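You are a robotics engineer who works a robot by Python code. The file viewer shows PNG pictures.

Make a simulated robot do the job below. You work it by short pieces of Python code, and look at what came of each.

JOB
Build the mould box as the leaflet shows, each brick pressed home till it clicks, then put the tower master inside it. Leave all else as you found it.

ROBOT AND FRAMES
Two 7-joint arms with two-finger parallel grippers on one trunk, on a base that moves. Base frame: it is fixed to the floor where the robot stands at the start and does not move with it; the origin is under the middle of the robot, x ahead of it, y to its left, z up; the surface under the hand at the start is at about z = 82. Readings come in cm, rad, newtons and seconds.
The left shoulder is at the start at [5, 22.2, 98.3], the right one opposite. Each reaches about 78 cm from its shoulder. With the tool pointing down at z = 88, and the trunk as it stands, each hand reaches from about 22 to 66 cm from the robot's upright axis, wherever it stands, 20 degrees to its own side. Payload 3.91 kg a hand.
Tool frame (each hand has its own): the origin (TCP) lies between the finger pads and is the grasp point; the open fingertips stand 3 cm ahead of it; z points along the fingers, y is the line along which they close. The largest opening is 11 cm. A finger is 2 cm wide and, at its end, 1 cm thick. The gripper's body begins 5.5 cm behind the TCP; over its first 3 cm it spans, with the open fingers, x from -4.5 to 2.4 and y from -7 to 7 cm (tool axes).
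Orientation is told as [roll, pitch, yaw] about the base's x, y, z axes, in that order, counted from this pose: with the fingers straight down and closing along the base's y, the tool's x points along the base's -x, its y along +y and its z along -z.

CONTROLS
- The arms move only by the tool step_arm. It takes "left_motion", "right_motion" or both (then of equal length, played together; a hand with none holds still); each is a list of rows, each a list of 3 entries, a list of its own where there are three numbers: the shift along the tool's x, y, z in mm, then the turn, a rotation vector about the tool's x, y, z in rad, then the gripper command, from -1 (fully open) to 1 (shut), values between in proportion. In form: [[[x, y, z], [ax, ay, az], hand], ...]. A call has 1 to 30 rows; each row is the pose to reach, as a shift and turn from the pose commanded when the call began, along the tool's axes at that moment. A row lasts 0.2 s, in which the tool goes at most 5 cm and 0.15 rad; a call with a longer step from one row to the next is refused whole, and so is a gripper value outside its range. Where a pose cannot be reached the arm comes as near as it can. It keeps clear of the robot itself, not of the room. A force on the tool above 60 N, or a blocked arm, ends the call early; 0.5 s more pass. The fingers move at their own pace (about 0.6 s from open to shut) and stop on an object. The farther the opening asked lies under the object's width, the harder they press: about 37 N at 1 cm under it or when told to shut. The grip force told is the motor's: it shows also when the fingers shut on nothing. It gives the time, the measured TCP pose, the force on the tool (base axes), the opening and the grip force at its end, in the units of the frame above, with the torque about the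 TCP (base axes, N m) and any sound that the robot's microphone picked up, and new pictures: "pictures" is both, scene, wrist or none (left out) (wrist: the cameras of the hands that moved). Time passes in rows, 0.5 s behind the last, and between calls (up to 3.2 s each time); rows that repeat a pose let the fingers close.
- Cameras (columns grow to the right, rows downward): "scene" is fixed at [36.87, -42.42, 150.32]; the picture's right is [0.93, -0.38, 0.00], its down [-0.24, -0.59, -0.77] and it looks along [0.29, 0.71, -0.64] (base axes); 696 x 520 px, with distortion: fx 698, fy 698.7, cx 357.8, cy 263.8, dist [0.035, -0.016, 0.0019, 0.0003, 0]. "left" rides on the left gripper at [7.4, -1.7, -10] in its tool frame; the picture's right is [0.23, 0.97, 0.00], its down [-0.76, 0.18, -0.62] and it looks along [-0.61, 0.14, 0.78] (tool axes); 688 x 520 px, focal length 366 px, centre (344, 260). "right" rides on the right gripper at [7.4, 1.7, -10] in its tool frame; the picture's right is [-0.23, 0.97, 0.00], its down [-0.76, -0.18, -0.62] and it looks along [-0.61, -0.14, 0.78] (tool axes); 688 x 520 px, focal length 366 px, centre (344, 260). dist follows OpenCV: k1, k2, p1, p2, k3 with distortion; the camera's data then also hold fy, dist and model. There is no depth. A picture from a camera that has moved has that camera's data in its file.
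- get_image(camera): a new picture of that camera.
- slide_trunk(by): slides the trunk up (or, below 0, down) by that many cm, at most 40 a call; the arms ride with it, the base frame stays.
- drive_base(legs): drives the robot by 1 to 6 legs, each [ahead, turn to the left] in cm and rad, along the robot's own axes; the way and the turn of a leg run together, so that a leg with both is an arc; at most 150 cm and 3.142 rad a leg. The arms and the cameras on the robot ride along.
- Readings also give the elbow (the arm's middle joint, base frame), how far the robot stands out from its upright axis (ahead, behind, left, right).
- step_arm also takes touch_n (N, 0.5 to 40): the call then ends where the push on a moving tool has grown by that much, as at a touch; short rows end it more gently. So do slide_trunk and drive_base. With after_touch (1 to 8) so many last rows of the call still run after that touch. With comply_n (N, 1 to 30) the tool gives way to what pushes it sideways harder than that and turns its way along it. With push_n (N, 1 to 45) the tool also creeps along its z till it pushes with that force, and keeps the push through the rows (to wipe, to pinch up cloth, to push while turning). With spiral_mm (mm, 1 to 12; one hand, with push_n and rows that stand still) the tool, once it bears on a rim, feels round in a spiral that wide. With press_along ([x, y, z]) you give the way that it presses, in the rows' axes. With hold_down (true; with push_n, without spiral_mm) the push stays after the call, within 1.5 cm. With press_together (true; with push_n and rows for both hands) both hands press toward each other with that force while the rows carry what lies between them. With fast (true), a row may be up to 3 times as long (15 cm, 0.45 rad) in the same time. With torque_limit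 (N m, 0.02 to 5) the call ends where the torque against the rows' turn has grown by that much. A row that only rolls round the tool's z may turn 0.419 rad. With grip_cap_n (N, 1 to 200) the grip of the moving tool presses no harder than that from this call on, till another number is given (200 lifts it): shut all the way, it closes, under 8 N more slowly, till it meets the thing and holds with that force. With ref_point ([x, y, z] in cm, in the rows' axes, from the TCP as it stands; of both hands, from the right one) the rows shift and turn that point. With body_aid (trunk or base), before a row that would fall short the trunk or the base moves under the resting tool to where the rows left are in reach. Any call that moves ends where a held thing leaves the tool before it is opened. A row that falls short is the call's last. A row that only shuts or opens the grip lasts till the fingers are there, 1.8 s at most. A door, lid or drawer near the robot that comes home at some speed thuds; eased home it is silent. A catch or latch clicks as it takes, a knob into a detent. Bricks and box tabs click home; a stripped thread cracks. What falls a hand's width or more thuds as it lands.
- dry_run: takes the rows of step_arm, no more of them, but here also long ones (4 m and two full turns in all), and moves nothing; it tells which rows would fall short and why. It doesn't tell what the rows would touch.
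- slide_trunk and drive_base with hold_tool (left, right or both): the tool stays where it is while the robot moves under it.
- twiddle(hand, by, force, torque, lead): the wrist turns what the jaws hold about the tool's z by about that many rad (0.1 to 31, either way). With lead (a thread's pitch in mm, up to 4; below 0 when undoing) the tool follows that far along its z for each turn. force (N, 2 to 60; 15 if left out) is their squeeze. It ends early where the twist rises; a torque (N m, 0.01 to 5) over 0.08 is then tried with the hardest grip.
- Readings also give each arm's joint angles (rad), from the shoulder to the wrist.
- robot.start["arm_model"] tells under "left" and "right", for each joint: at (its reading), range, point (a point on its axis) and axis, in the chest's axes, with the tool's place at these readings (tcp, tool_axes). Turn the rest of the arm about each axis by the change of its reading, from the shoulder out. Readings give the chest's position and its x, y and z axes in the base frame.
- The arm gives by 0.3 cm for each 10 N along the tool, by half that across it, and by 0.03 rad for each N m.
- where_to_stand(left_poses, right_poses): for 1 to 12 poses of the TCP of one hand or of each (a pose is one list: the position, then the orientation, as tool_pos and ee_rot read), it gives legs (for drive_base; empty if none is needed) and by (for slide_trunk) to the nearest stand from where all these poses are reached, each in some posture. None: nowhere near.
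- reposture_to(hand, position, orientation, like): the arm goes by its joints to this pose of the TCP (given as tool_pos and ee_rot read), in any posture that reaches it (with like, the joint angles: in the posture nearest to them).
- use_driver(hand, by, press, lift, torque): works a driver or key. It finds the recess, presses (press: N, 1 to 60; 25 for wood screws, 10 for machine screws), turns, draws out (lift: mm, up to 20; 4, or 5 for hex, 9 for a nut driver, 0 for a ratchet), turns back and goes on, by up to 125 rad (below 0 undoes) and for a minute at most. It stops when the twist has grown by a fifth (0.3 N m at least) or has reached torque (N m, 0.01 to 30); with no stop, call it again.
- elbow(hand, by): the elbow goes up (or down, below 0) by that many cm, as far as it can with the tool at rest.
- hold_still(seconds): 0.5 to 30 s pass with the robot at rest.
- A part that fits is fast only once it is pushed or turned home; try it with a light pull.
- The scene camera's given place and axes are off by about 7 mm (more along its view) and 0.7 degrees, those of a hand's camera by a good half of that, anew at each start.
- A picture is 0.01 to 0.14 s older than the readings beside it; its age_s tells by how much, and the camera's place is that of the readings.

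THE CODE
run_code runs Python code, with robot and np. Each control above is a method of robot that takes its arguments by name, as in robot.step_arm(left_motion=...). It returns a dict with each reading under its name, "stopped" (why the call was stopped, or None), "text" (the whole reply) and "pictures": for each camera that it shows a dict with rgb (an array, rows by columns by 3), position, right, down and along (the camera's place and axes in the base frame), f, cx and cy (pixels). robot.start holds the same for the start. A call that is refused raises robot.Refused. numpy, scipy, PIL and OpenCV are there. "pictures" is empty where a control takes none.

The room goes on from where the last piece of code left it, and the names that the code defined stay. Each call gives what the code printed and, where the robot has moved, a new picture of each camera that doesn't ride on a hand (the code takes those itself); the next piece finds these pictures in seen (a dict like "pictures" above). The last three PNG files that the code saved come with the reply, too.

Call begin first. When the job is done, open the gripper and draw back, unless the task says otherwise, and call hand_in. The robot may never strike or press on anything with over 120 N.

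Request:
begin()

```text
The code runs in /workdir/runs/start0.
time_s: 0.0
left_tool_pos: [44.77, 25.37, 98.9]
left_ee_rot: [0.002, -0.001, 0.003]
left_wrist_force: [0.4, -0.4, -0.1]
left_torque: [-0.02, -0.01, 0.02]
left_width: 11.01
left_finger_force: 0.1
left_joint angles: [1.876, 0.826, -1.351, 1.564, -1.347, 2.011, -2.328]
left_elbow: [25.71, 42.91, 105.06]
right_tool_pos: [37.06, -15.82, 99.75]
right_ee_rot: [0.001, 0.0, -0.001]
right_wrist_force: [-0.2, 0.1, -0.6]
right_torque: [0.03, 0.02, 0.02]
right_width: 11.01
right_finger_force: 0.0
right_joint angles: [1.859, 0.695, -1.218, 1.841, -1.18, 2.011, -1.868]
right_elbow: [27.74, -39.78, 105.71]
trunk travel left (down, up): [-22.5, 25.7]
robot x, y, heading: [0.32, -0.06, 0.005]
stands out: [49.5, 29.3, 49.6, 46.6]
chest position: [0.04, 0.01, 98.25]
chest axes: [[1.0, 0.0, 0.0], [0.0, 1.0, 0.0], [0.0, 0.0, 1.0]]
at 0 s; pictures: scene
```

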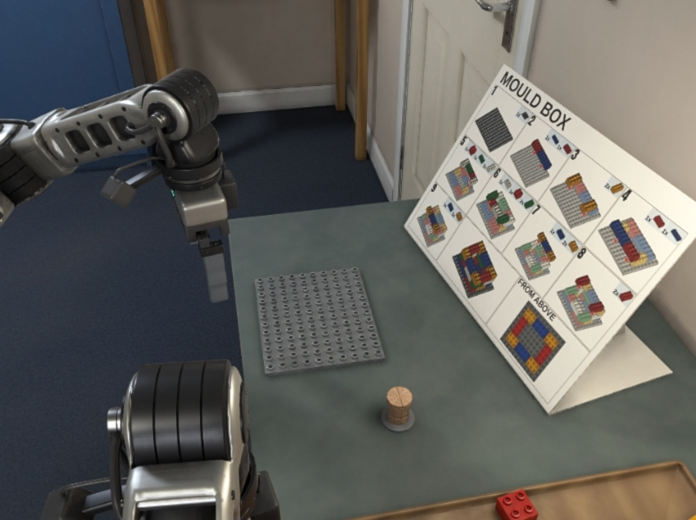

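```python
from PIL import Image
import cv2, json
print({k:v for k,v in robot.start.items() if k not in('pictures','text')})
def save(p,name,scale=1):
    im=Image.fromarray(p['rgb'])
    if scale!=1: im=im.resize((int(im.width*scale),int(im.height*scale)),Image.LANCZOS)
    im.save(name)
for c in ['left','right','scene']:
    r=robot.get_image(camera=c)
    p=r['pictures'][c]
    print(c,{k:v for k,v in p.items() if k!='rgb'})
    save(p,c+'.png',2 if c=='scene' else 1)
```

```text
{'stopped': None, 'time_s': 0.0, 'left_tool_pos': [44.77, 25.37, 98.9], 'left_ee_rot': [0.002, -0.001, 0.003], 'left_wrist_force': [0.4, -0.4, -0.1], 'left_torque': [-0.02, -0.01, 0.02], 'left_width': 11.01, 'left_finger_force': 0.1, 'left_joint angles': [1.876, 0.826, -1.351, 1.564, -1.347, 2.011, -2.328], 'left_elbow': [25.71, 42.91, 105.06], 'right_tool_pos': [37.06, -15.82, 99.75], 'right_ee_rot': [0.001, 0.0, -0.001], 'right_wrist_force': [-0.2, 0.1, -0.6], 'right_torque': [0.03, 0.02, 0.02], 'right_width': 11.01, 'right_finger_force': 0.0, 'right_joint angles': [1.859, 0.695, -1.218, 1.841, -1.18, 2.011, -1.868], 'right_elbow': [27.74, -39.78, 105.71], 'trunk travel left (down, up)': [-22.5, 25.7], 'robot x, y, heading': [0.32, -0.06, 0.005], 'stands out': [49.5, 29.3, 49.6, 46.6], 'chest position': [0.04, 0.01, 98.25], 'chest axes': [[1.0, 0.0, 0.0], [0.0, 1.0, 0.0], [0.0, 0.0, 1.0]], 'arm_model': {'left': {'at': [1.87605, 0.82572, -1.35001, 1.56399, -1.3467, 2.00992, -2.32844], 'range': [[-1.15192, 2.96706], [-0.40143, 2.56563], [-2.56563, 2.56563], [0.03491, 2.51327], [-2.86234, 2.86234], [-2.00713, 2.00713], [-3.00197, 3.00197]], 'point': [[5.0, 15.78, 0.0], [5.0, 22.22, 0.0], [10.77, 28.79, 1.82], [25.48, 42.78, 6.91], [32.5, 38.21, 11.24], [44.7, 25.35, 19.57], [44.7, 25.35, 14.07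]], 'axis': [[0.0, -1.0, 0.0], [-0.3005, 0.0, 0.9538], [-0.6467, -0.7351, -0.2037], [0.4467, -0.1484, -0.8823], [-0.6227, 0.6565, -0.4257], [0.7256, 0.6881, -0.0002], [-0.0002, 0.0006, 1.0]], 'slides': [False, False, False, False, False, False, False], 'tcp': [44.7, 25.34, 0.57], 'tool_axes': [[-1.0, -0.0013, -0.0002], [-0.0013, 1.0, -0.0006], [0.0002, -0.0006, -1.0]]}, 'right': {'at': [1.85912, 0.69482, -1.21841, 1.84097, -1.18037, 2.00992, -1.8668], 'range': [[-1.15192, 2.96706], [-0.40143, 2.56563], [-2.56563, 2.56563], [0.03491, 2.51327], [-2.86234, 2.86234], [-2.00713, 2.00713], [-3.00197, 3.00197]], 'point': [[5.0, -15.78, 0.0], [5.0, -22.22, 0.0], [11.58, -27.94, 1.95], [27.87, -39.83, 7.51], [31.98, -32.71, 12.11], [37.15, -15.75, 20.44], [37.15, -15.75, 14.94]], 'axis': [[0.0, -1.0, 0.0], [0.2844, 0.0, -0.9587], [0.7365, -0.6402, 0.2185], [-0.4788, -0.2651, 0.837], [0.264, 0.8657, 0.4252], [-0.9565, 0.2917, 0.0], [0.0, 0.0, -1.0]], 'slides': [False, False, False, False, False, False, False], 'tcp': [37.15, -15.75, 1.44], 'tool_axes': [[-1.0, 0.0, 0.0], [0.0, 1.0, 0.0], [0.0, 0.0, -1.0]]}}}
left {'position': array([ 37.34,  23.72, 108.88]), 'right': array([-2.287e-01,  9.735e-01,  2.000e-04]), 'down': array([0.7607, 0.1786, 0.6241]), 'along': array([ 0.6075,  0.1428, -0.7814]), 'f': 366.1, 'cx': 344.0, 'cy': 260.0, 'age_s': 0.038}
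right {'position': array([ 29.81, -13.95, 109.72]), 'right': array([ 0.2261,  0.9741, -0.001 ]), 'down': array([ 0.7615, -0.1761,  0.6237]), 'along': array([ 0.6074, -0.1417, -0.7816]), 'f': 366.1, 'cx': 344.0, 'cy': 260.0, 'age_s': 0.041}
scene {'position': array([ 36.87, -42.42, 150.32]), 'right': array([ 0.9259, -0.3776,  0.    ]), 'down': array([-0.2405, -0.5897, -0.771 ]), 'along': array([ 0.2912,  0.7139, -0.6369]), 'f': 698.0, 'cx': 357.8, 'cy': 263.8, 'fy': 698.7, 'dist': array([ 0.035 , -0.016 ,  0.0019,  0.0003,  0.    ]), 'model': 'radial', 'age_s': 0.023}
at 0 s; pictures: left.png, right.png, scene.png
```

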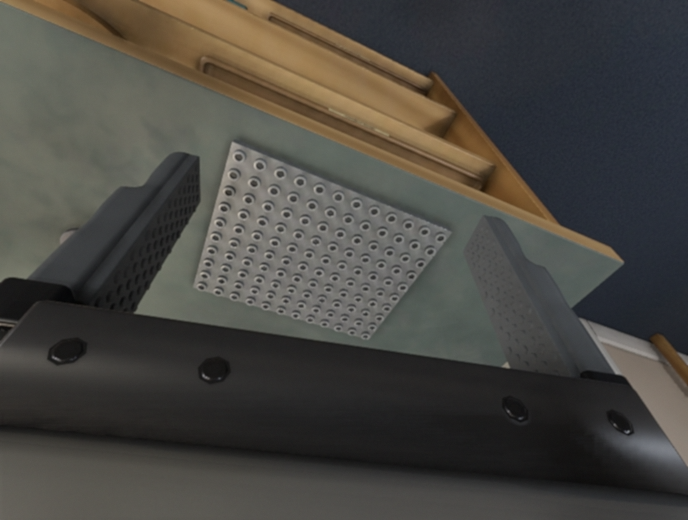

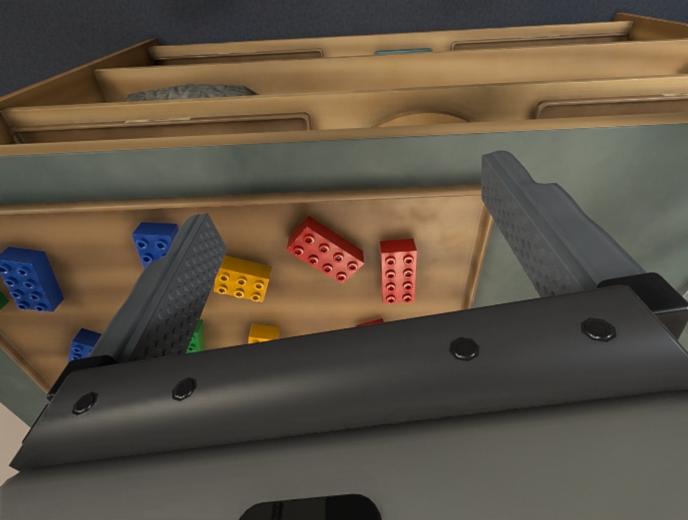

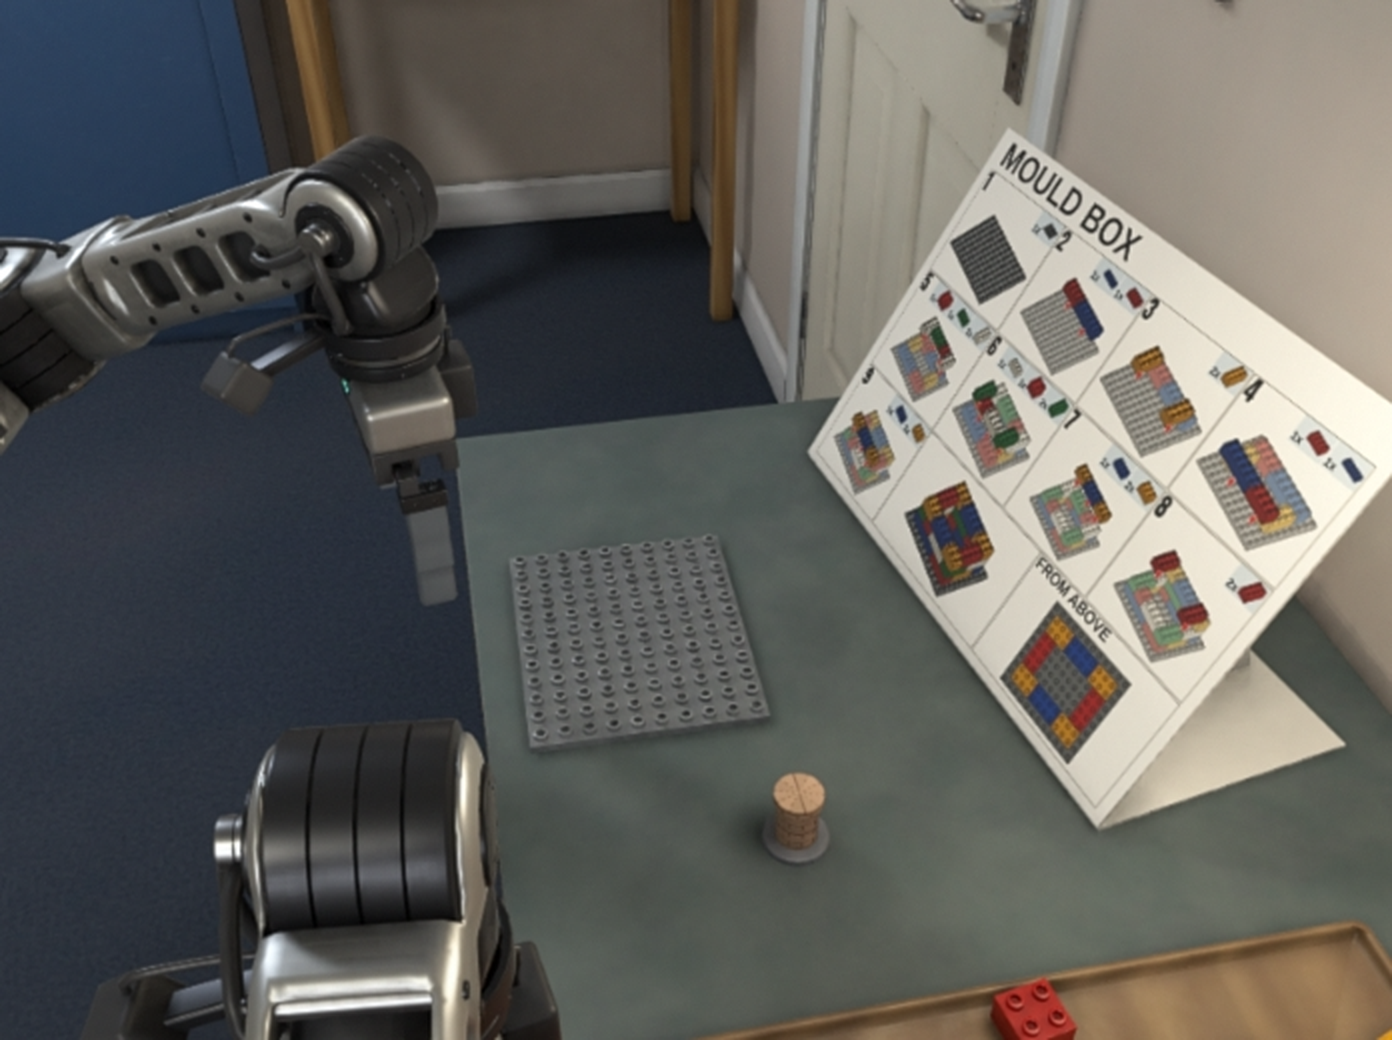

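```python
from scipy.spatial.transform import Rotation as Rot
np.set_printoptions(precision=3,suppress=True,linewidth=160)
R0=np.diag([-1.,1,-1])
def rpy2R(rpy): return Rot.from_euler('xyz',rpy).as_matrix()@R0
def R2rpy(R): return Rot.from_matrix(R@R0.T).as_euler('xyz')
def ray(p,u,v):
    if 'dist' in p:
        K=np.array([[p['f'],0,p['cx']],[0,p['fy'],p['cy']],[0,0,1]])
        x,y=cv2.undistortPoints(np.array([[[u,v]]],float),K,np.array(p['dist']))[0,0]
    else:
        x=(u-p['cx'])/p['f'];y=(v-p['cy'])/p['f']
    return np.array(p['along'])+x*np.array(p['right'])+y*np.array(p['down'])
def onz(p,u,v,z):
    d=ray(p,u,v);o=np.array(p['position']);return o+d*(z-o[2])/d[2]
def proj(p,X):
    X=np.atleast_2d(X)-np.array(p['position'])
    c=np.stack([X@np.array(p['right']),X@np.array(p['down']),X@np.array(p['along'])],1)
    if 'dist' in p:
        K=np.array([[p['f'],0,p['cx']],[0,p['fy'],p['cy']],[0,0,1]])
        return cv2.projectPoints(c,np.zeros(3),np.zeros(3),K,np.array(p['dist']))[0][:,0]
    return np.stack([p['cx']+p['f']*c[:,0]/c[:,2],p['cy']+p['f']*c[:,1]/c[:,2]],1)
S0=robot.get_image(camera='scene')['pictures']['scene']
L0=robot.get_image(camera='left')['pictures']['left']
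Rr0=robot.get_image(camera='right')['pictures']['right']
for n,(u,v) in dict(p1=(255,279),p2=(359,267),p3=(385,357),p4=(265,374),tower=(398,420),leafbl=(404,227),leafbr=(550,413),foot=(672,372),trayc=(680,463),red=(517,505),tableedge=(229,219),te2=(250,440)).items():
    print(n,onz(S0,u,v,82))
for (u,v) in [(233,141),(452,230),(369,340),(194,289)]: print(onz(L0,u,v,82.3))
for (u,v) in [(398,272),(325,250),(242,280),(155,243),(30,278),(490,190),(0,208),(0,155),(688,125)]: print(onz(Rr0,u,v,83))
```

```text
p1 [52.519 36.671 82.   ]
p2 [67.987 33.38  82.   ]
p3 [64.139 14.914 82.   ]
p4 [48.628 18.063 82.   ]
tower [61.434  4.956 82.   ]
leafbl [78.707 40.072 82.   ]
leafbr [79.013 -1.006 82.   ]
foot [97.298 -1.257 82.   ]
trayc [ 88.584 -12.403  82.   ]
red [ 68.604 -10.088  82.   ]
tableedge [52.677 53.099 82.   ]
te2 [44.137  8.91  82.   ]
[48.94  18.038 82.3  ]
[52.592 36.981 82.3  ]
[68.581 33.952 82.3  ]
[64.988 14.936 82.3  ]
[ 53.175 -14.083  83.   ]
[ 49.045 -20.222  83.   ]
[ 50.764 -29.065  83.   ]
[ 44.829 -34.942  83.   ]
[ 45.873 -49.068  83.   ]
[46.174 -5.636 83.   ]
[ 38.626 -45.672  83.   ]
[ 34.726 -41.977  83.   ]
[44.035  8.178 83.   ]
at 0 s; pictures: none, as the robot has not moved
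```

```python
def ony(p,u,v,y):
    d=ray(p,u,v);o=np.array(p['position']);return o+d*(y-o[1])/d[1]
bl=onz(S0,404,227,82.3);br=onz(S0,550,413,82.3)
tl=ony(S0,504,64,bl[1]);print(bl,br,tl,np.linalg.norm(tl-bl))
ex=(br-bl);W=np.linalg.norm(ex);ex/=W
ey=(tl-bl);ey-=ex*(ey@ex);H=np.linalg.norm(ey);ey/=H
nrm=np.cross(ex,ey);print(ex,ey,nrm,W,H)
def rect(p,o,ex,ey,w,h,s=30):
    # o: top-left; ex right; ey down
    U,V=np.meshgrid(np.arange(int(w*s))/s,np.arange(int(h*s))/s)
    X=o+U.reshape(-1,1)*ex+V.reshape(-1,1)*ey
    uv=proj(p,X).reshape(U.shape+(2,)).astype(np.float32)
    return cv2.remap(p['rgb'],uv[...,0],uv[...,1],cv2.INTER_CUBIC)
Image.fromarray(rect(S0,bl+ey*H,ex,-ey,W,H,34)).save('leaf.png')
```

```text
[78.523 39.71  82.3  ] [78.828 -1.188 82.3  ] [ 93.418  39.71  107.693] 29.43902471885398
[ 0.007 -1.     0.   ] [0.506 0.004 0.863] [-0.863 -0.006  0.506] 40.89841337807577 29.438815829473587
at 0 s; pictures: leaf.png
```

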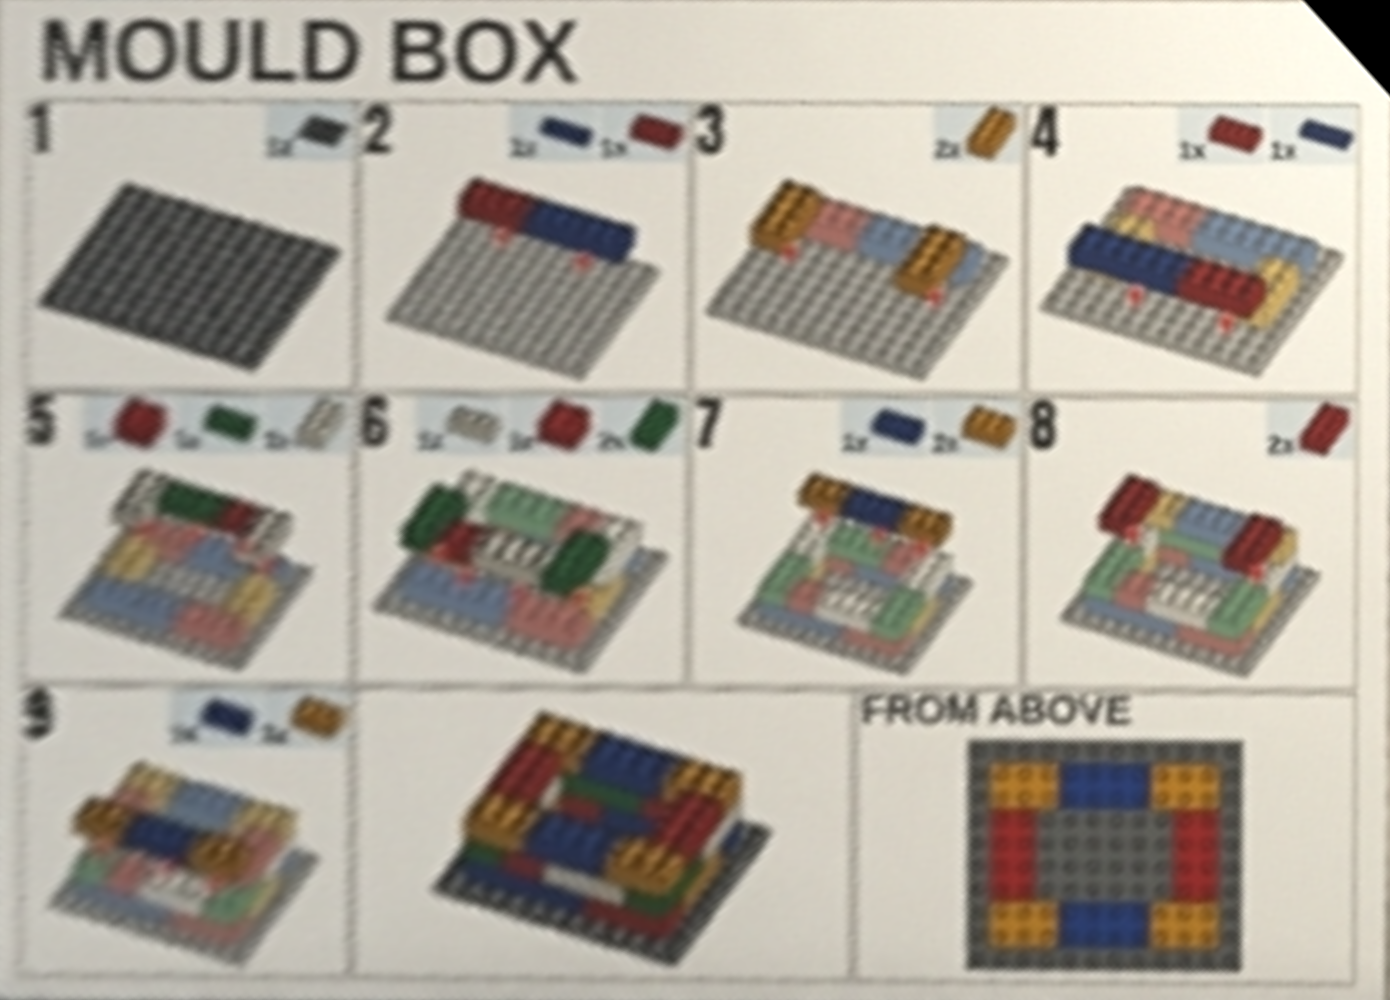

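```python
ST=dict(robot.start)
GR={'left':-1.0,'right':-1.0}
LOG=[]
def upd(r):
    for k,v in r.items():
        if k not in('pictures',): ST[k]=v
    return r
def pose(h): return np.array(ST[h+'_tool_pos'],float),rpy2R(ST[h+'_ee_rot'])
def w2g(w): return float(np.clip(1-2*w/11.0,-1,1))
def brief(r,h):
    extra=[l for l in r['text'].split('\n') if not any(l.startswith(k) for k in('time_s','left_','right_','trunk','robot x','stands','chest'))]
    print(h,'t',r['time_s'],'pos',r[h+'_tool_pos'],'rot',r[h+'_ee_rot'],'F',r[h+'_wrist_force'],'T',r[h+'_torque'],'w',r[h+'_width'],'gf',r[h+'_finger_force'],'stop',r['stopped'],extra)
def mkrows(h,pos,R,g=None,step=3.0,astep=0.1,hold=0,ease=True):
    p0,Rc=pose(h)
    g=GR[h] if g is None else g
    d=Rc.T@(np.array(pos,float)-p0);rv=Rot.from_matrix(Rc.T@R).as_rotvec()
    n=max(1,int(np.ceil(max(np.linalg.norm(d)/step,np.linalg.norm(rv)/astep))))
    ts=np.arange(1,n+1)/n
    if ease and n>=3:
        inc=np.array([0.5]+[1]*(n-1)+[0.5]);ts=np.cumsum(inc)/inc.sum()
    rows=[[list(map(float,d*t*10)),list(map(float,rv*t)),g] for t in ts]
    return rows+[rows[-1]]*hold
def goto(h,pos,R=None,g=None,step=3.0,astep=0.1,hold=0,q=False,**kw):
    if R is None: R=pose(h)[1]
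    if np.shape(R)==(3,): R=rpy2R(R)
    if g is not None: GR[h]=g
    while True:
        rows=mkrows(h,pos,R,g,step,astep,hold)
        r=upd(robot.step_arm(**{h+'_motion':rows[:30]},**kw))
        if len(rows)<=30 or r['stopped']: break
    if not q or r['stopped']: brief(r,h)
    return r
def dry(h,pos,R):
    if np.shape(R)==(3,): R=rpy2R(R)
    rows=mkrows(h,pos,R,step=5,astep=0.2,ease=False)
    r=robot.dry_run(**{h+'_motion':rows});print(r['text']);return r
def snap(c):
    r=robot.get_image(camera=c);return r['pictures'][c]
CAMP={'left':np.array([7.4,-1.7,-10]),'right':np.array([7.4,1.7,-10])}
def leafpose(u,v,dist=22):
    # u,v: cm from the leaflet's top-left
    tgt=bl+ey*(H-v)+ex*u
    R=rpy2R([0,-0.62,0])
    vd=np.array([-0.39,0.09,0.916]);vd/=np.linalg.norm(vd)
    cam=tgt-R@vd*dist
    return cam-R@CAMP['left'],R
for uv in [(10,8),(20,8),(30,8),(10,16),(35,16),(10,24),(30,24)]:
    p,R=leafpose(*uv);print(uv,p,R[:,2]);dry('left',p,R)
```

```text
(10, 8) [ 82.579  29.51  108.373] [ 0.581  0.    -0.814]
left hand would fall short: row 5, 6, 7, 8 (row 5: joint 7 at its end (1 is at the shoulder); short by 4.9 cm and 0.07 rad; no clear posture reaches the last pose from here; it does with the base 20.0 cm ahead and 0.0 to the left; with body_aid the robot looks for a place from which the rows are in reach)
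(20, 8) [ 82.653  19.51  108.373] [ 0.581  0.    -0.814]
left hand would fall short: row 5, 6, 7, 8 (row 5: joint 7 at its end (1 is at the shoulder); short by 3.9 cm and 0.052 rad; no clear posture reaches the last pose from here; it does with the base 20.0 cm ahead and 0.0 to the left; with body_aid the robot looks for a place from which the rows are in reach)
(30, 8) [ 82.727   9.51  108.373] [ 0.581  0.    -0.814]
left hand would fall short: row 5, 6, 7, 8, 9 (row 5: the arm is stretched; short by 1.5 cm and 0.017 rad; no clear posture reaches the last pose from here; it does with the base 20.0 cm ahead and 0.0 to the left and the trunk moved by 15.0; with body_aid the robot looks for a place from which the rows are in reach)
(10, 16) [ 78.531  29.48  101.473] [ 0.581  0.    -0.814]
left hand would fall short: row 5, 6, 7 (row 5: joint 7 at its end (1 is at the shoulder); short by 2.3 cm and 0.035 rad; no clear posture reaches the last pose from here; it does with the base 10.0 cm ahead and 0.0 to the left and the trunk moved by 15.0; with body_aid the robot looks for a place from which the rows are in reach)
(35, 16) [ 78.717   4.48  101.473] [ 0.581  0.    -0.814]
left hand would fall short: row 6, 7, 8 (row 6: the arm is stretched; short by 4.3 cm and 0.07 rad; no clear posture reaches the last pose from here; it does with the base 20.0 cm ahead and 0.0 to the left; with body_aid the robot looks for a place from which the rows are in reach)
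(10, 24) [74.483 29.45  94.572] [ 0.581  0.    -0.814]
left hand would fall short: row 7 (row 7: joint 7 at its end (1 is at the shoulder); short by 3.7 cm and 0.07 rad; the last pose is in reach with the trunk moved by 10.0 cm; with body_aid the robot looks for a place from which the rows are in reach)
(30, 24) [74.632  9.45  94.572] [ 0.581  0.    -0.814]
left hand would fall short: row 7 (row 7: the arm is stretched; short by 4.1 cm and 0.07 rad; no clear posture reaches the last pose from here; it does with the base 10.0 cm ahead and 0.0 to the left; it does with the tool turned by [0.0, -0.524, 0.0] rad about the base axes; with body_aid the robot looks for a place from which the rows are in reach)
at 0 s; pictures: scene
```

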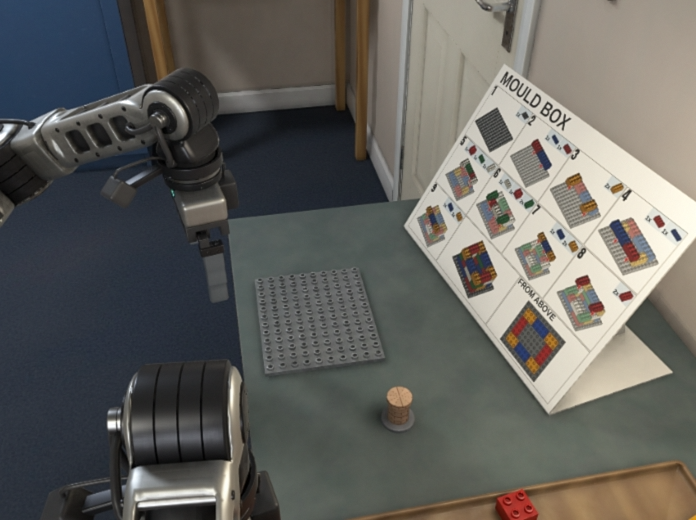

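```python
r=upd(robot.slide_trunk(by=14));print(r['text'])
for uv,d in [((10,12),30),((20,12),30),((30,12),30),((20,22),27)]:
    p,R=leafpose(*uv,d);print(uv,p,R[:,2]);dry('left',p,R)
dry('right',[55,-28,112],[0,-0.3,0])
```

```text
time_s: 2.3
left_tool_pos: [44.74, 25.45, 112.84]
left_ee_rot: [0.002, -0.001, 0.003]
left_wrist_force: [0.3, -0.7, 0.2]
left_torque: [0.01, -0.01, 0.03]
left_width: 11.01
left_finger_force: 0.1
left_joint angles: [1.88, 0.826, -1.353, 1.562, -1.346, 2.011, -2.33]
left_elbow: [25.35, 42.75, 118.7]
right_tool_pos: [37.13, -15.71, 113.73]
right_ee_rot: [0.001, 0.0, -0.001]
right_wrist_force: [-0.7, 0.5, -0.4]
right_torque: [-0.04, -0.02, 0.03]
right_width: 11.01
right_finger_force: 0.0
right_joint angles: [1.866, 0.695, -1.223, 1.838, -1.176, 2.009, -1.869]
right_elbow: [27.72, -39.46, 119.94]
trunk travel left (down, up): [-36.5, 11.7]
robot x, y, heading: [0.32, -0.06, 0.005]
stands out: [49.5, 29.3, 49.5, 46.6]
chest position: [0.16, 0.03, 112.06]
chest axes: [[1.0, 0.0, -0.0001], [0.0, 1.0, 0.0], [0.0001, 0.0, 1.0]]
(10, 12) [ 73.755  28.775 109.076] [ 0.581  0.    -0.814]
left hand would fall short: row 6 (row 6: joint 7 at its end (1 is at the shoulder); short by 2.6 cm and 0.052 rad; the last pose is in reach with the trunk moved by 5.0 cm; with body_aid the robot looks for a place from which the rows are in reach)
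(20, 12) [ 73.83   18.775 109.076] [ 0.581  0.    -0.814]
left hand would fall short: row 7 (row 7: joint 7 at its end (1 is at the shoulder); short by 0.9 cm and 0.017 rad; the last pose is in reach with the trunk moved by 5.0 cm; with body_aid the robot looks for a place from which the rows are in reach)
(30, 12) [ 73.904   8.775 109.076] [ 0.581  0.    -0.814]
left hand would fall short: row 7 (row 7: the arm is stretched; short by 3.5 cm and 0.07 rad; no clear posture reaches the last pose from here; it does with the base 10.0 cm ahead and 0.0 to the left; it does with the tool turned by [0.0, -0.524, 0.0] rad about the base axes; with body_aid the robot looks for a place from which the rows are in reach)
(20, 22) [71.32  19.007 98.893] [ 0.581  0.    -0.814]
every row is in reach
every row is in reach
at 2 s; pictures: scene
```

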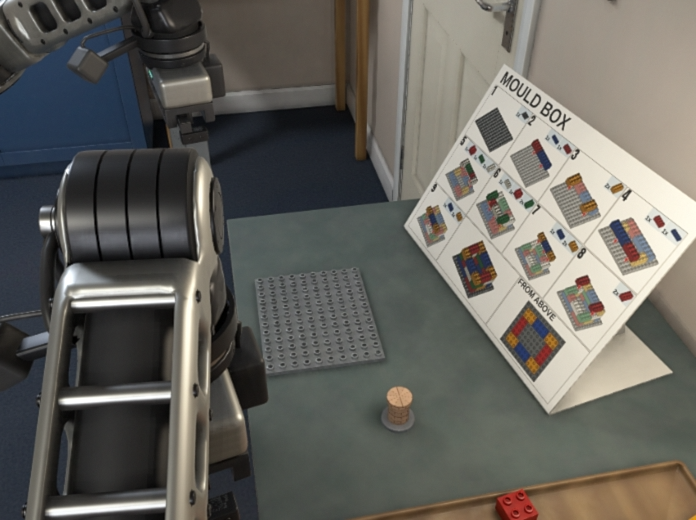

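```python
def saver(p,name,scale=1.5):
    im=Image.fromarray(p['rgb'][::-1,::-1])
    im.resize((int(im.width*scale),int(im.height*scale)),Image.LANCZOS).save(name)
goto('right',[58,-30,112],[0,-0.1,0])
T1=snap('right');saver(T1,'t1.png',2)
goto('left',[70,22,108],[0,-0.7,0])
LF1=snap('left');saver(LF1,'lf1.png',2)
```

```text
right t 4.6 pos [58.11, -30.12, 112.16] rot [0.0, -0.096, 0.0] F [0.2, 1.0, -0.5] T [-0.04, 0.02, 0.0] w 11.01 gf 0.1 stop None ["right joints allow a turn about the tool's z of: [5.934, 0.0]"]
left t 7.1 pos [69.99, 21.91, 107.92] rot [0.0, -0.695, -0.001] F [0.3, -0.4, 0.3] T [-0.01, 0.0, 0.0] w 11.01 gf 0.1 stop None ["left joints allow a turn about the tool's z of: [0.349, -5.76]"]
at 7 s; pictures: scene, t1.png, lf1.png
```

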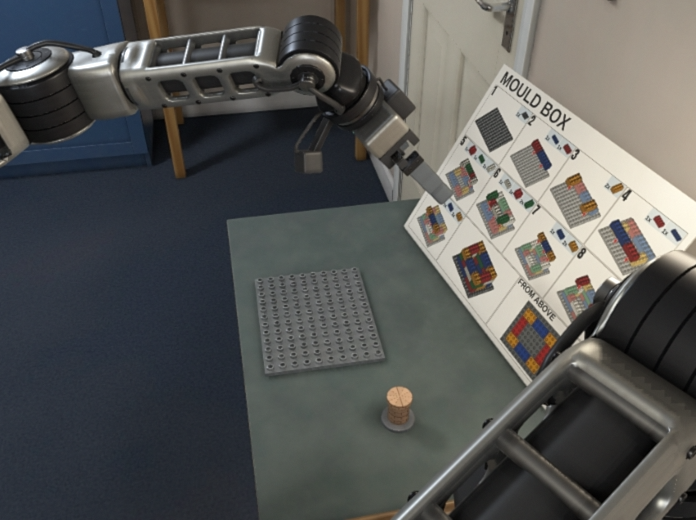

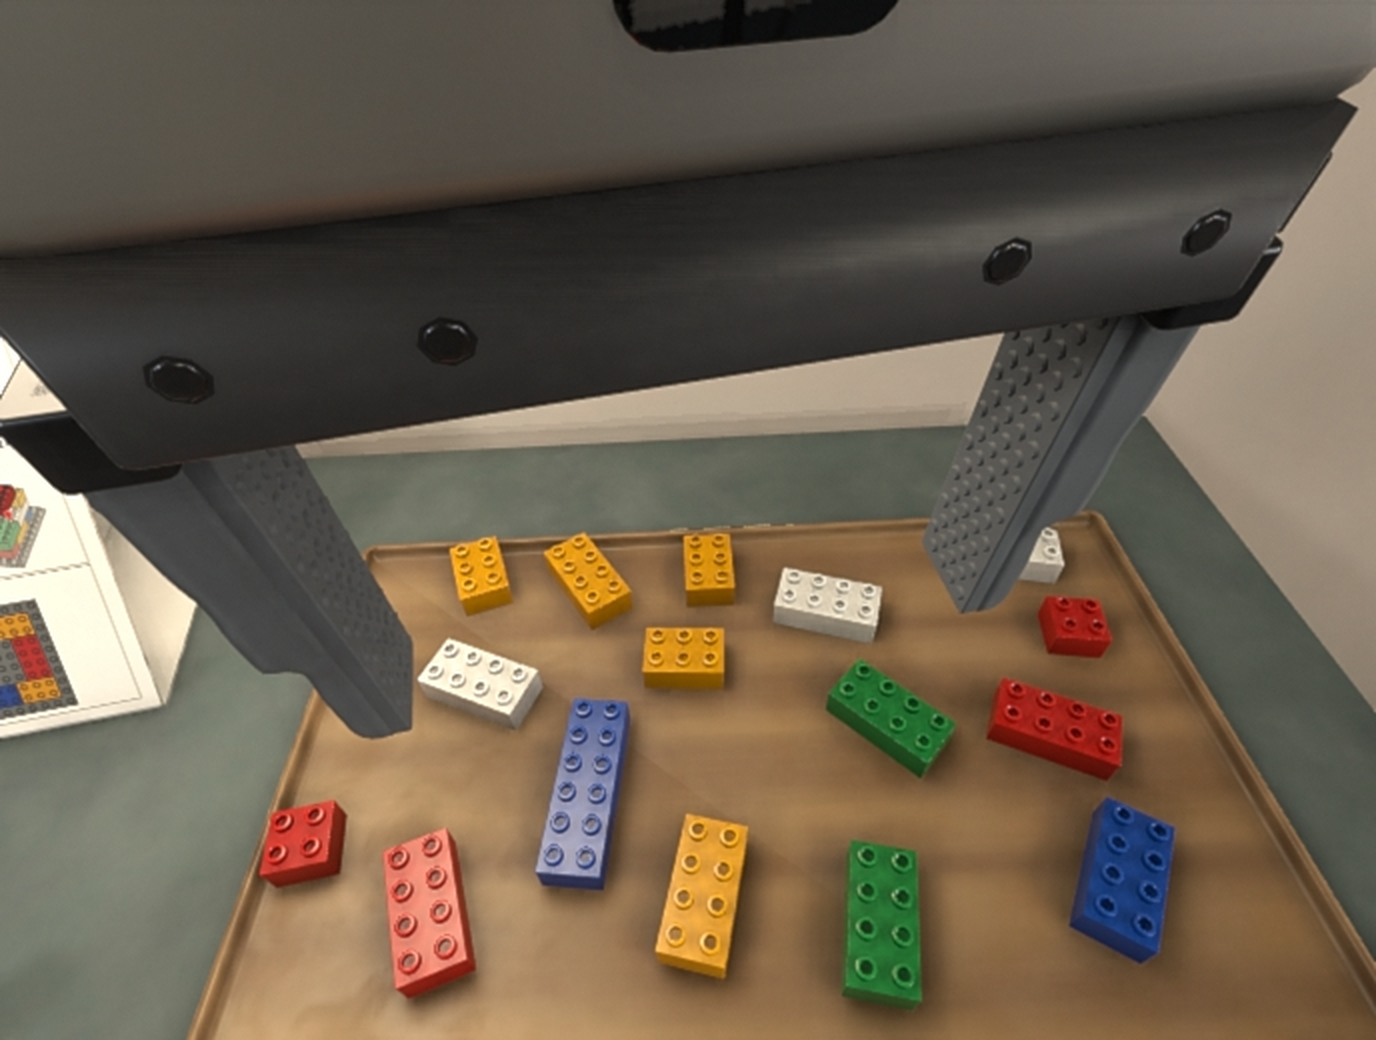

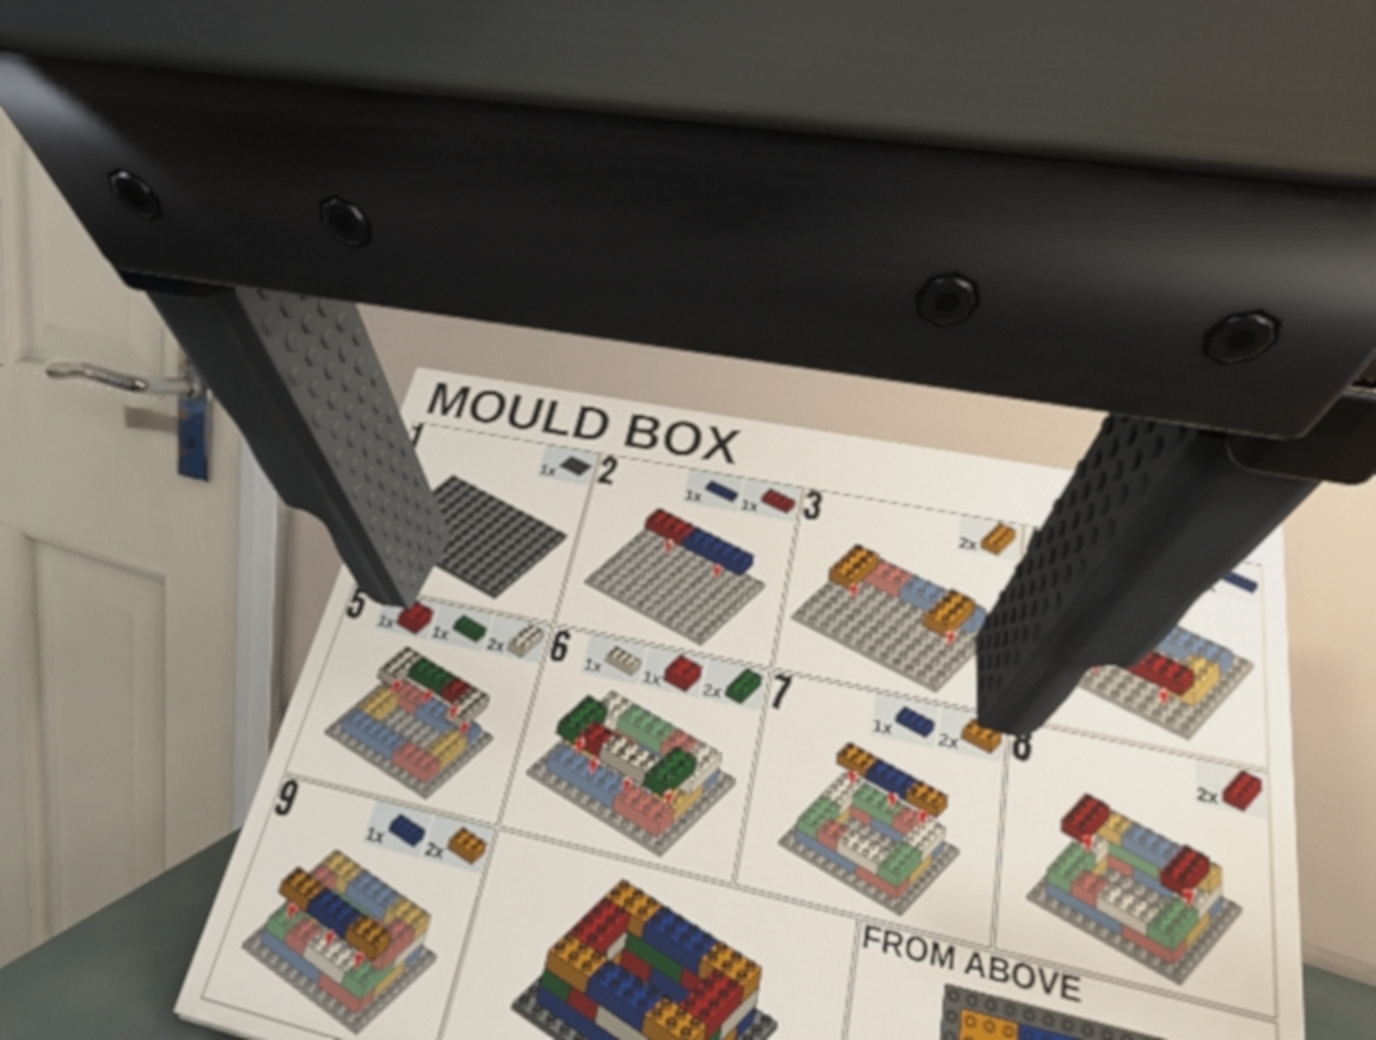

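```python
goto('right',[48,-29,112],[0,0.05,0])
T2=snap('right');saver(T2,'t2.png',1.6)
def mosaic(ps,z=83.9,x0=30,x1=100,y0=-70,y1=5,s=16):
    return [rect(p,np.array([x1,y1,z]),np.array([0,-1.,0]),np.array([-1.,0,0]),y1-y0,x1-x0,s) for p in ps]
a,b=mosaic([T1,T2])
Image.fromarray(a).save('m1.png');Image.fromarray(b).save('m2.png')
```

```text
right t 8.5 pos [47.84, -28.86, 111.73] rot [-0.004, 0.048, 0.0] F [-0.1, 0.3, 0.8] T [0.0, -0.01, -0.01] w 11.01 gf 0.1 stop None ["right joints allow a turn about the tool's z of: [5.76, -0.349]"]
at 9 s; pictures: scene, t2.png, m1.png, m2.png
```

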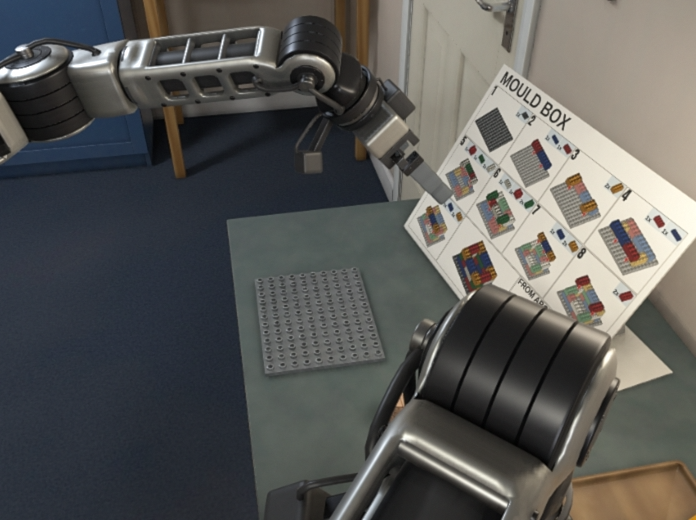

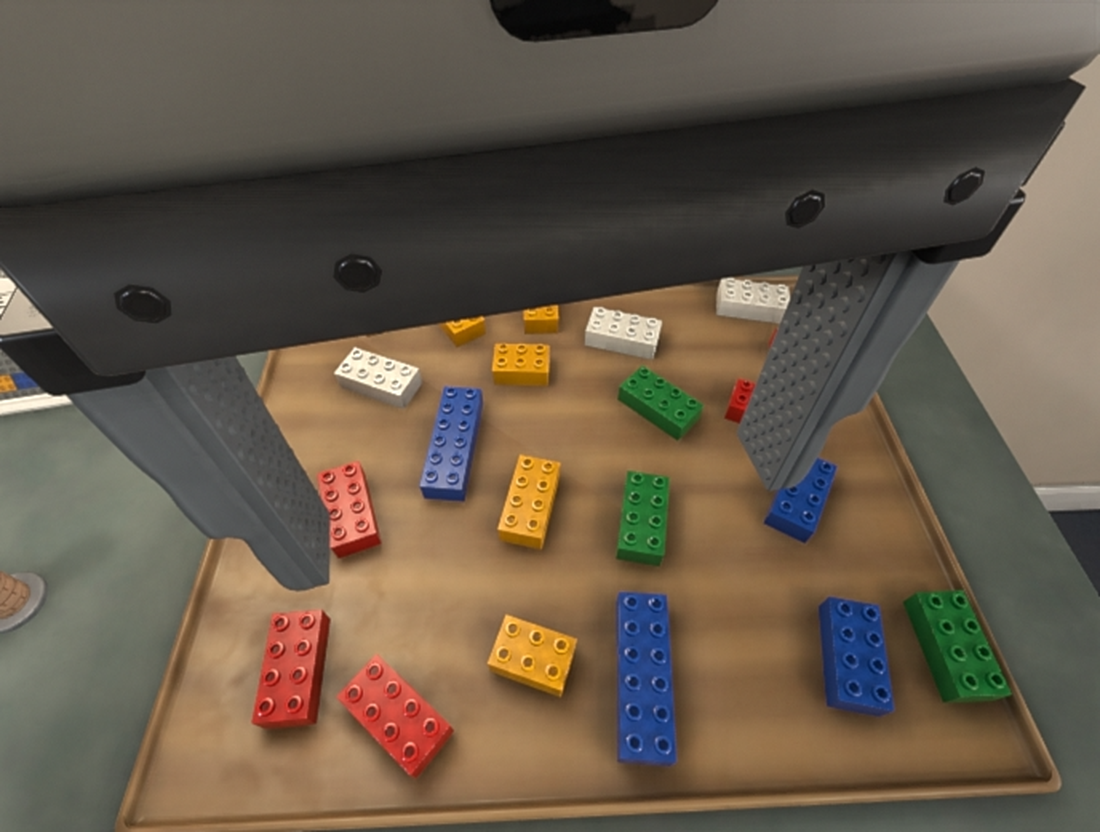

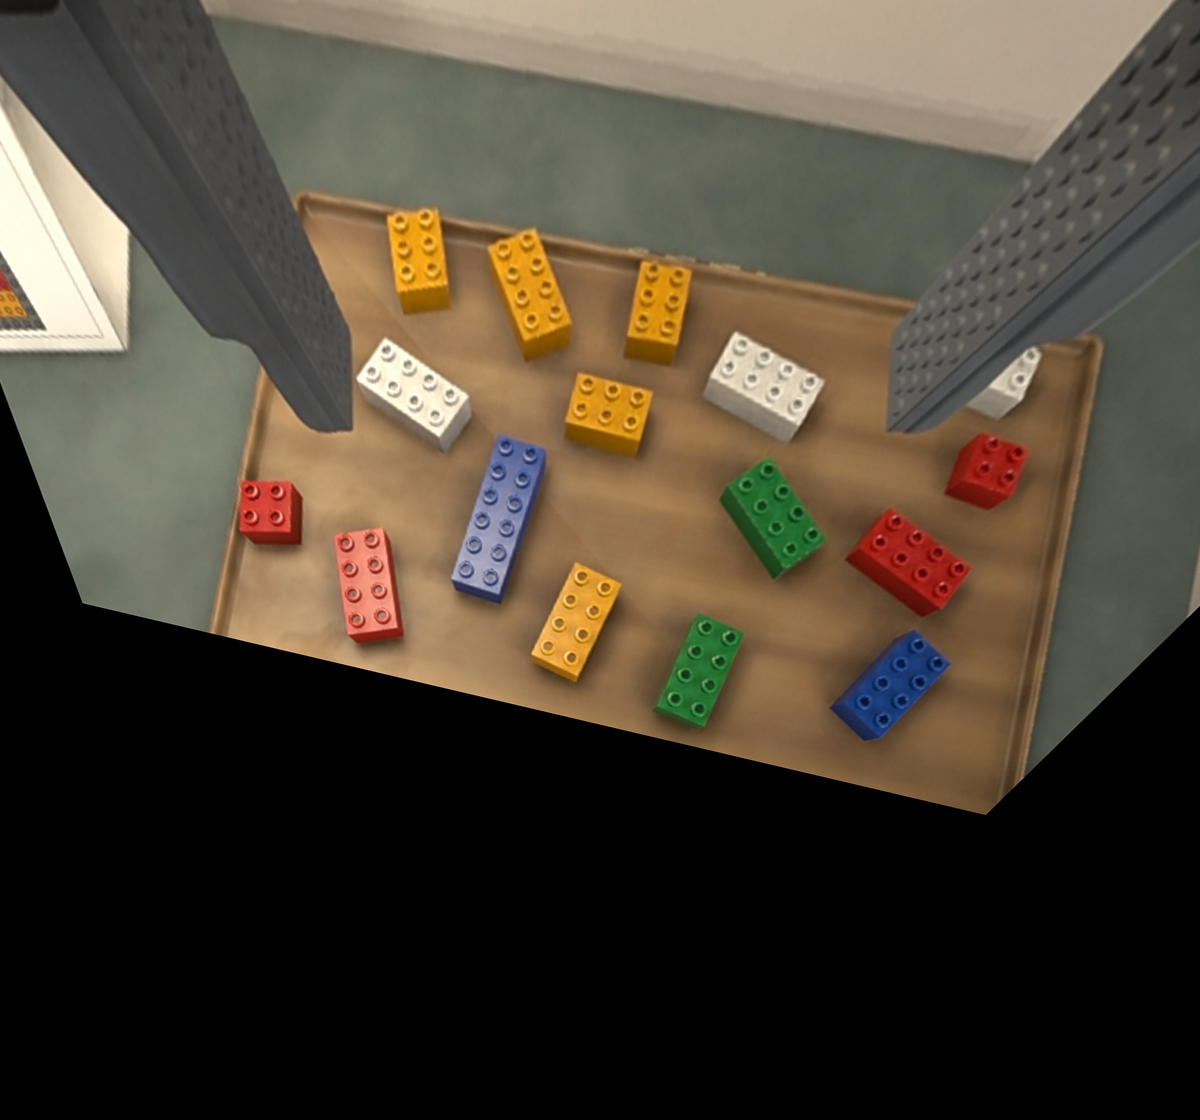

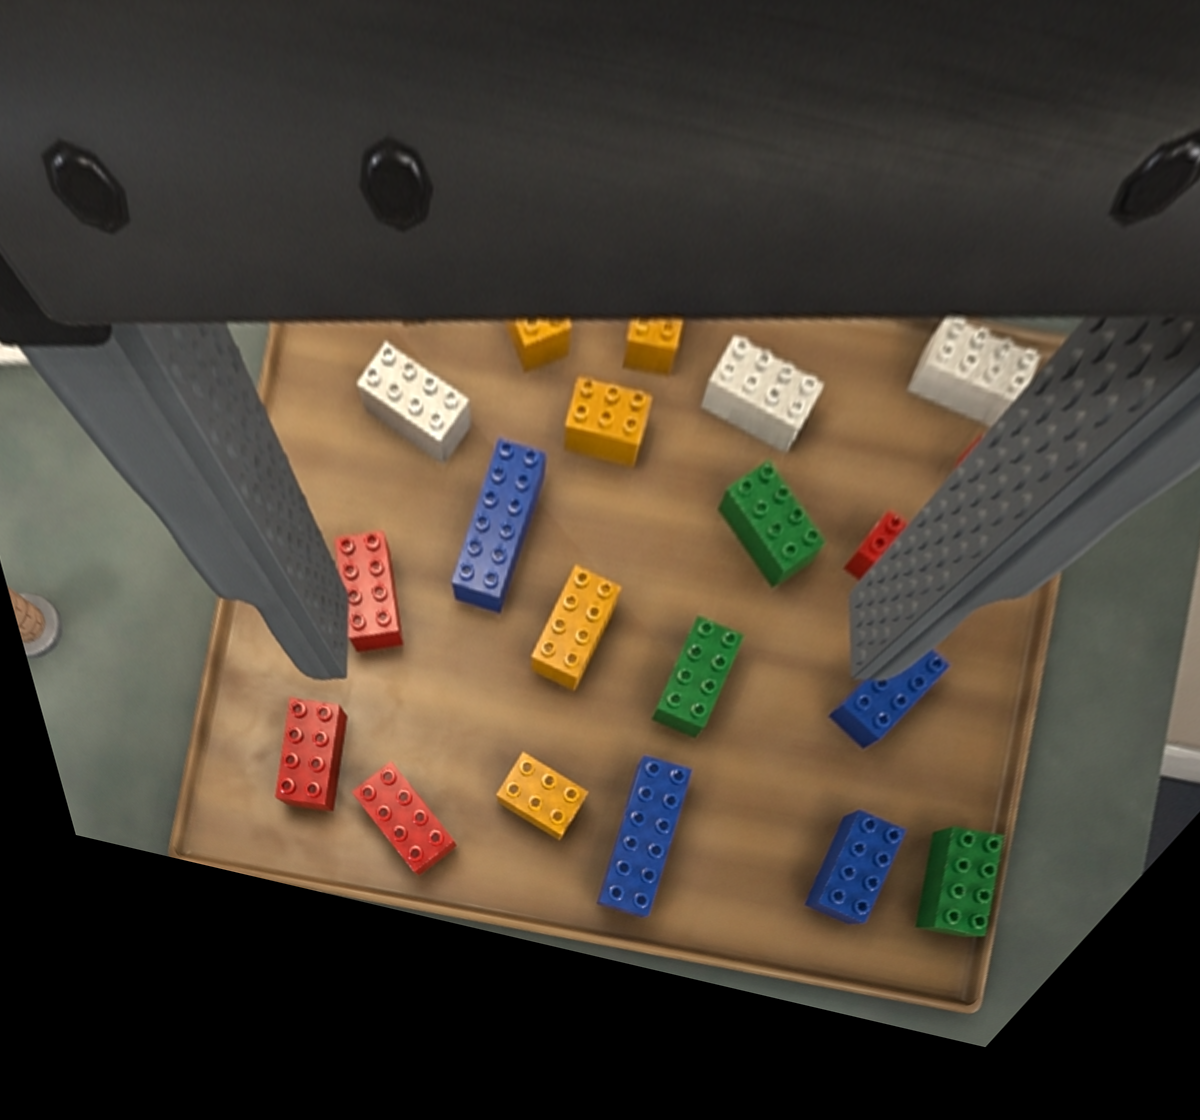

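```python
goto('left',[50,25,104],[0,0,0])
goto('left',[48,25,102],[0,0,1.5])
dry('left',[40,18,100],[0,0,3.0])
goto('left',[40,18,100],[0,0,3.0])
B1=snap('left');saver(B1,'b1.png',1.5)
print(ST['stands out'],ST['left_joint angles'])
```

```text
left t 10.5 pos [50.0, 25.0, 103.97] rot [-0.001, -0.003, -0.005] F [-0.5, -0.9, -0.1] T [-0.01, 0.01, 0.04] w 11.01 gf 0.0 stop None ["left joints allow a turn about the tool's z of: [0.524, -5.411]"]
left t 14.3 pos [47.97, 25.11, 102.02] rot [-0.002, 0.005, 1.504] F [0.5, 0.5, -0.2] T [-0.02, -0.01, 0.02] w 11.01 gf 0.1 stop None ["left joints allow a turn about the tool's z of: [2.094, -3.84]"]
every row is in reach
left t 18.0 pos [40.13, 18.0, 99.96] rot [-0.006, 0.001, 3.0] F [-0.4, -0.3, 1.0] T [-0.02, 0.0, 0.0] w 11.01 gf 0.0 stop None ["left joints allow a turn about the tool's z of: [4.014, -2.094]"]
[53.7, 29.3, 49.1, 48.6] [1.852, 0.833, -1.684, 1.958, -1.363, 1.593, 0.976]
at 18 s; pictures: scene, b1.png
```

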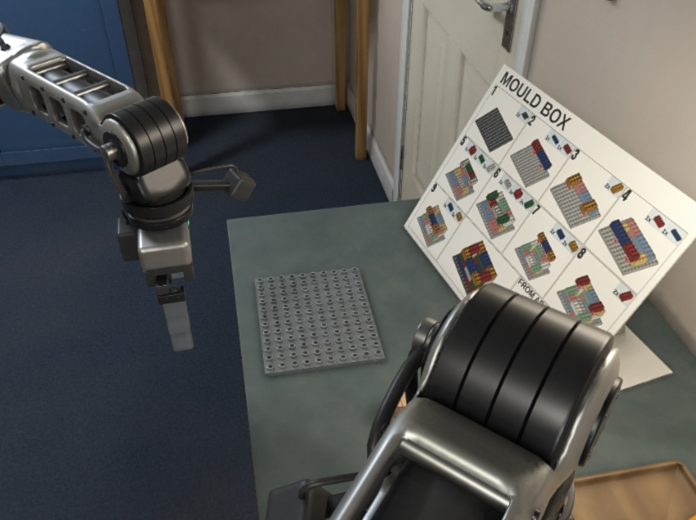

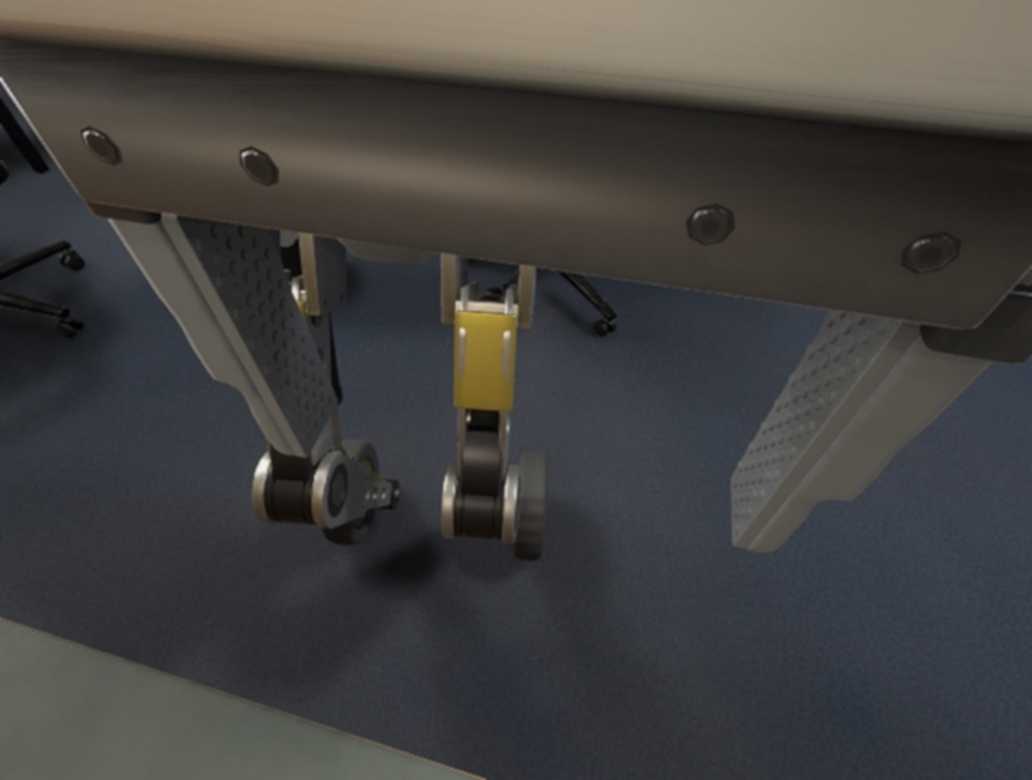

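```python
goto('left',[36,48,98],[0,0,3.0])
goto('left',[36,48,98],[0,0,3.8])
B2=snap('left');saver(B2,'b2.png',1.5)
print(ST['stands out'],ST['left_joint angles'])
```

```text
left t 20.7 pos [35.85, 47.99, 97.8] rot [0.006, -0.002, 2.995] F [0.9, 0.0, 0.3] T [0.0, 0.0, 0.0] w 11.01 gf 0.0 stop None ["left joints allow a turn about the tool's z of: [2.967, -2.793]"]
left t 23.0 pos [36.19, 47.96, 98.06] rot [-0.001, 0.003, -2.479] F [0.3, 0.3, -0.1] T [-0.04, 0.02, -0.01] w 11.01 gf 0.1 stop None ["left joints allow a turn about the tool's z of: [3.84, -2.094]"]
[53.7, 29.3, 57.2, 48.6] [1.77, 1.543, -1.616, 1.751, -1.541, 1.719, 0.873]
at 23 s; pictures: scene, b2.png
```

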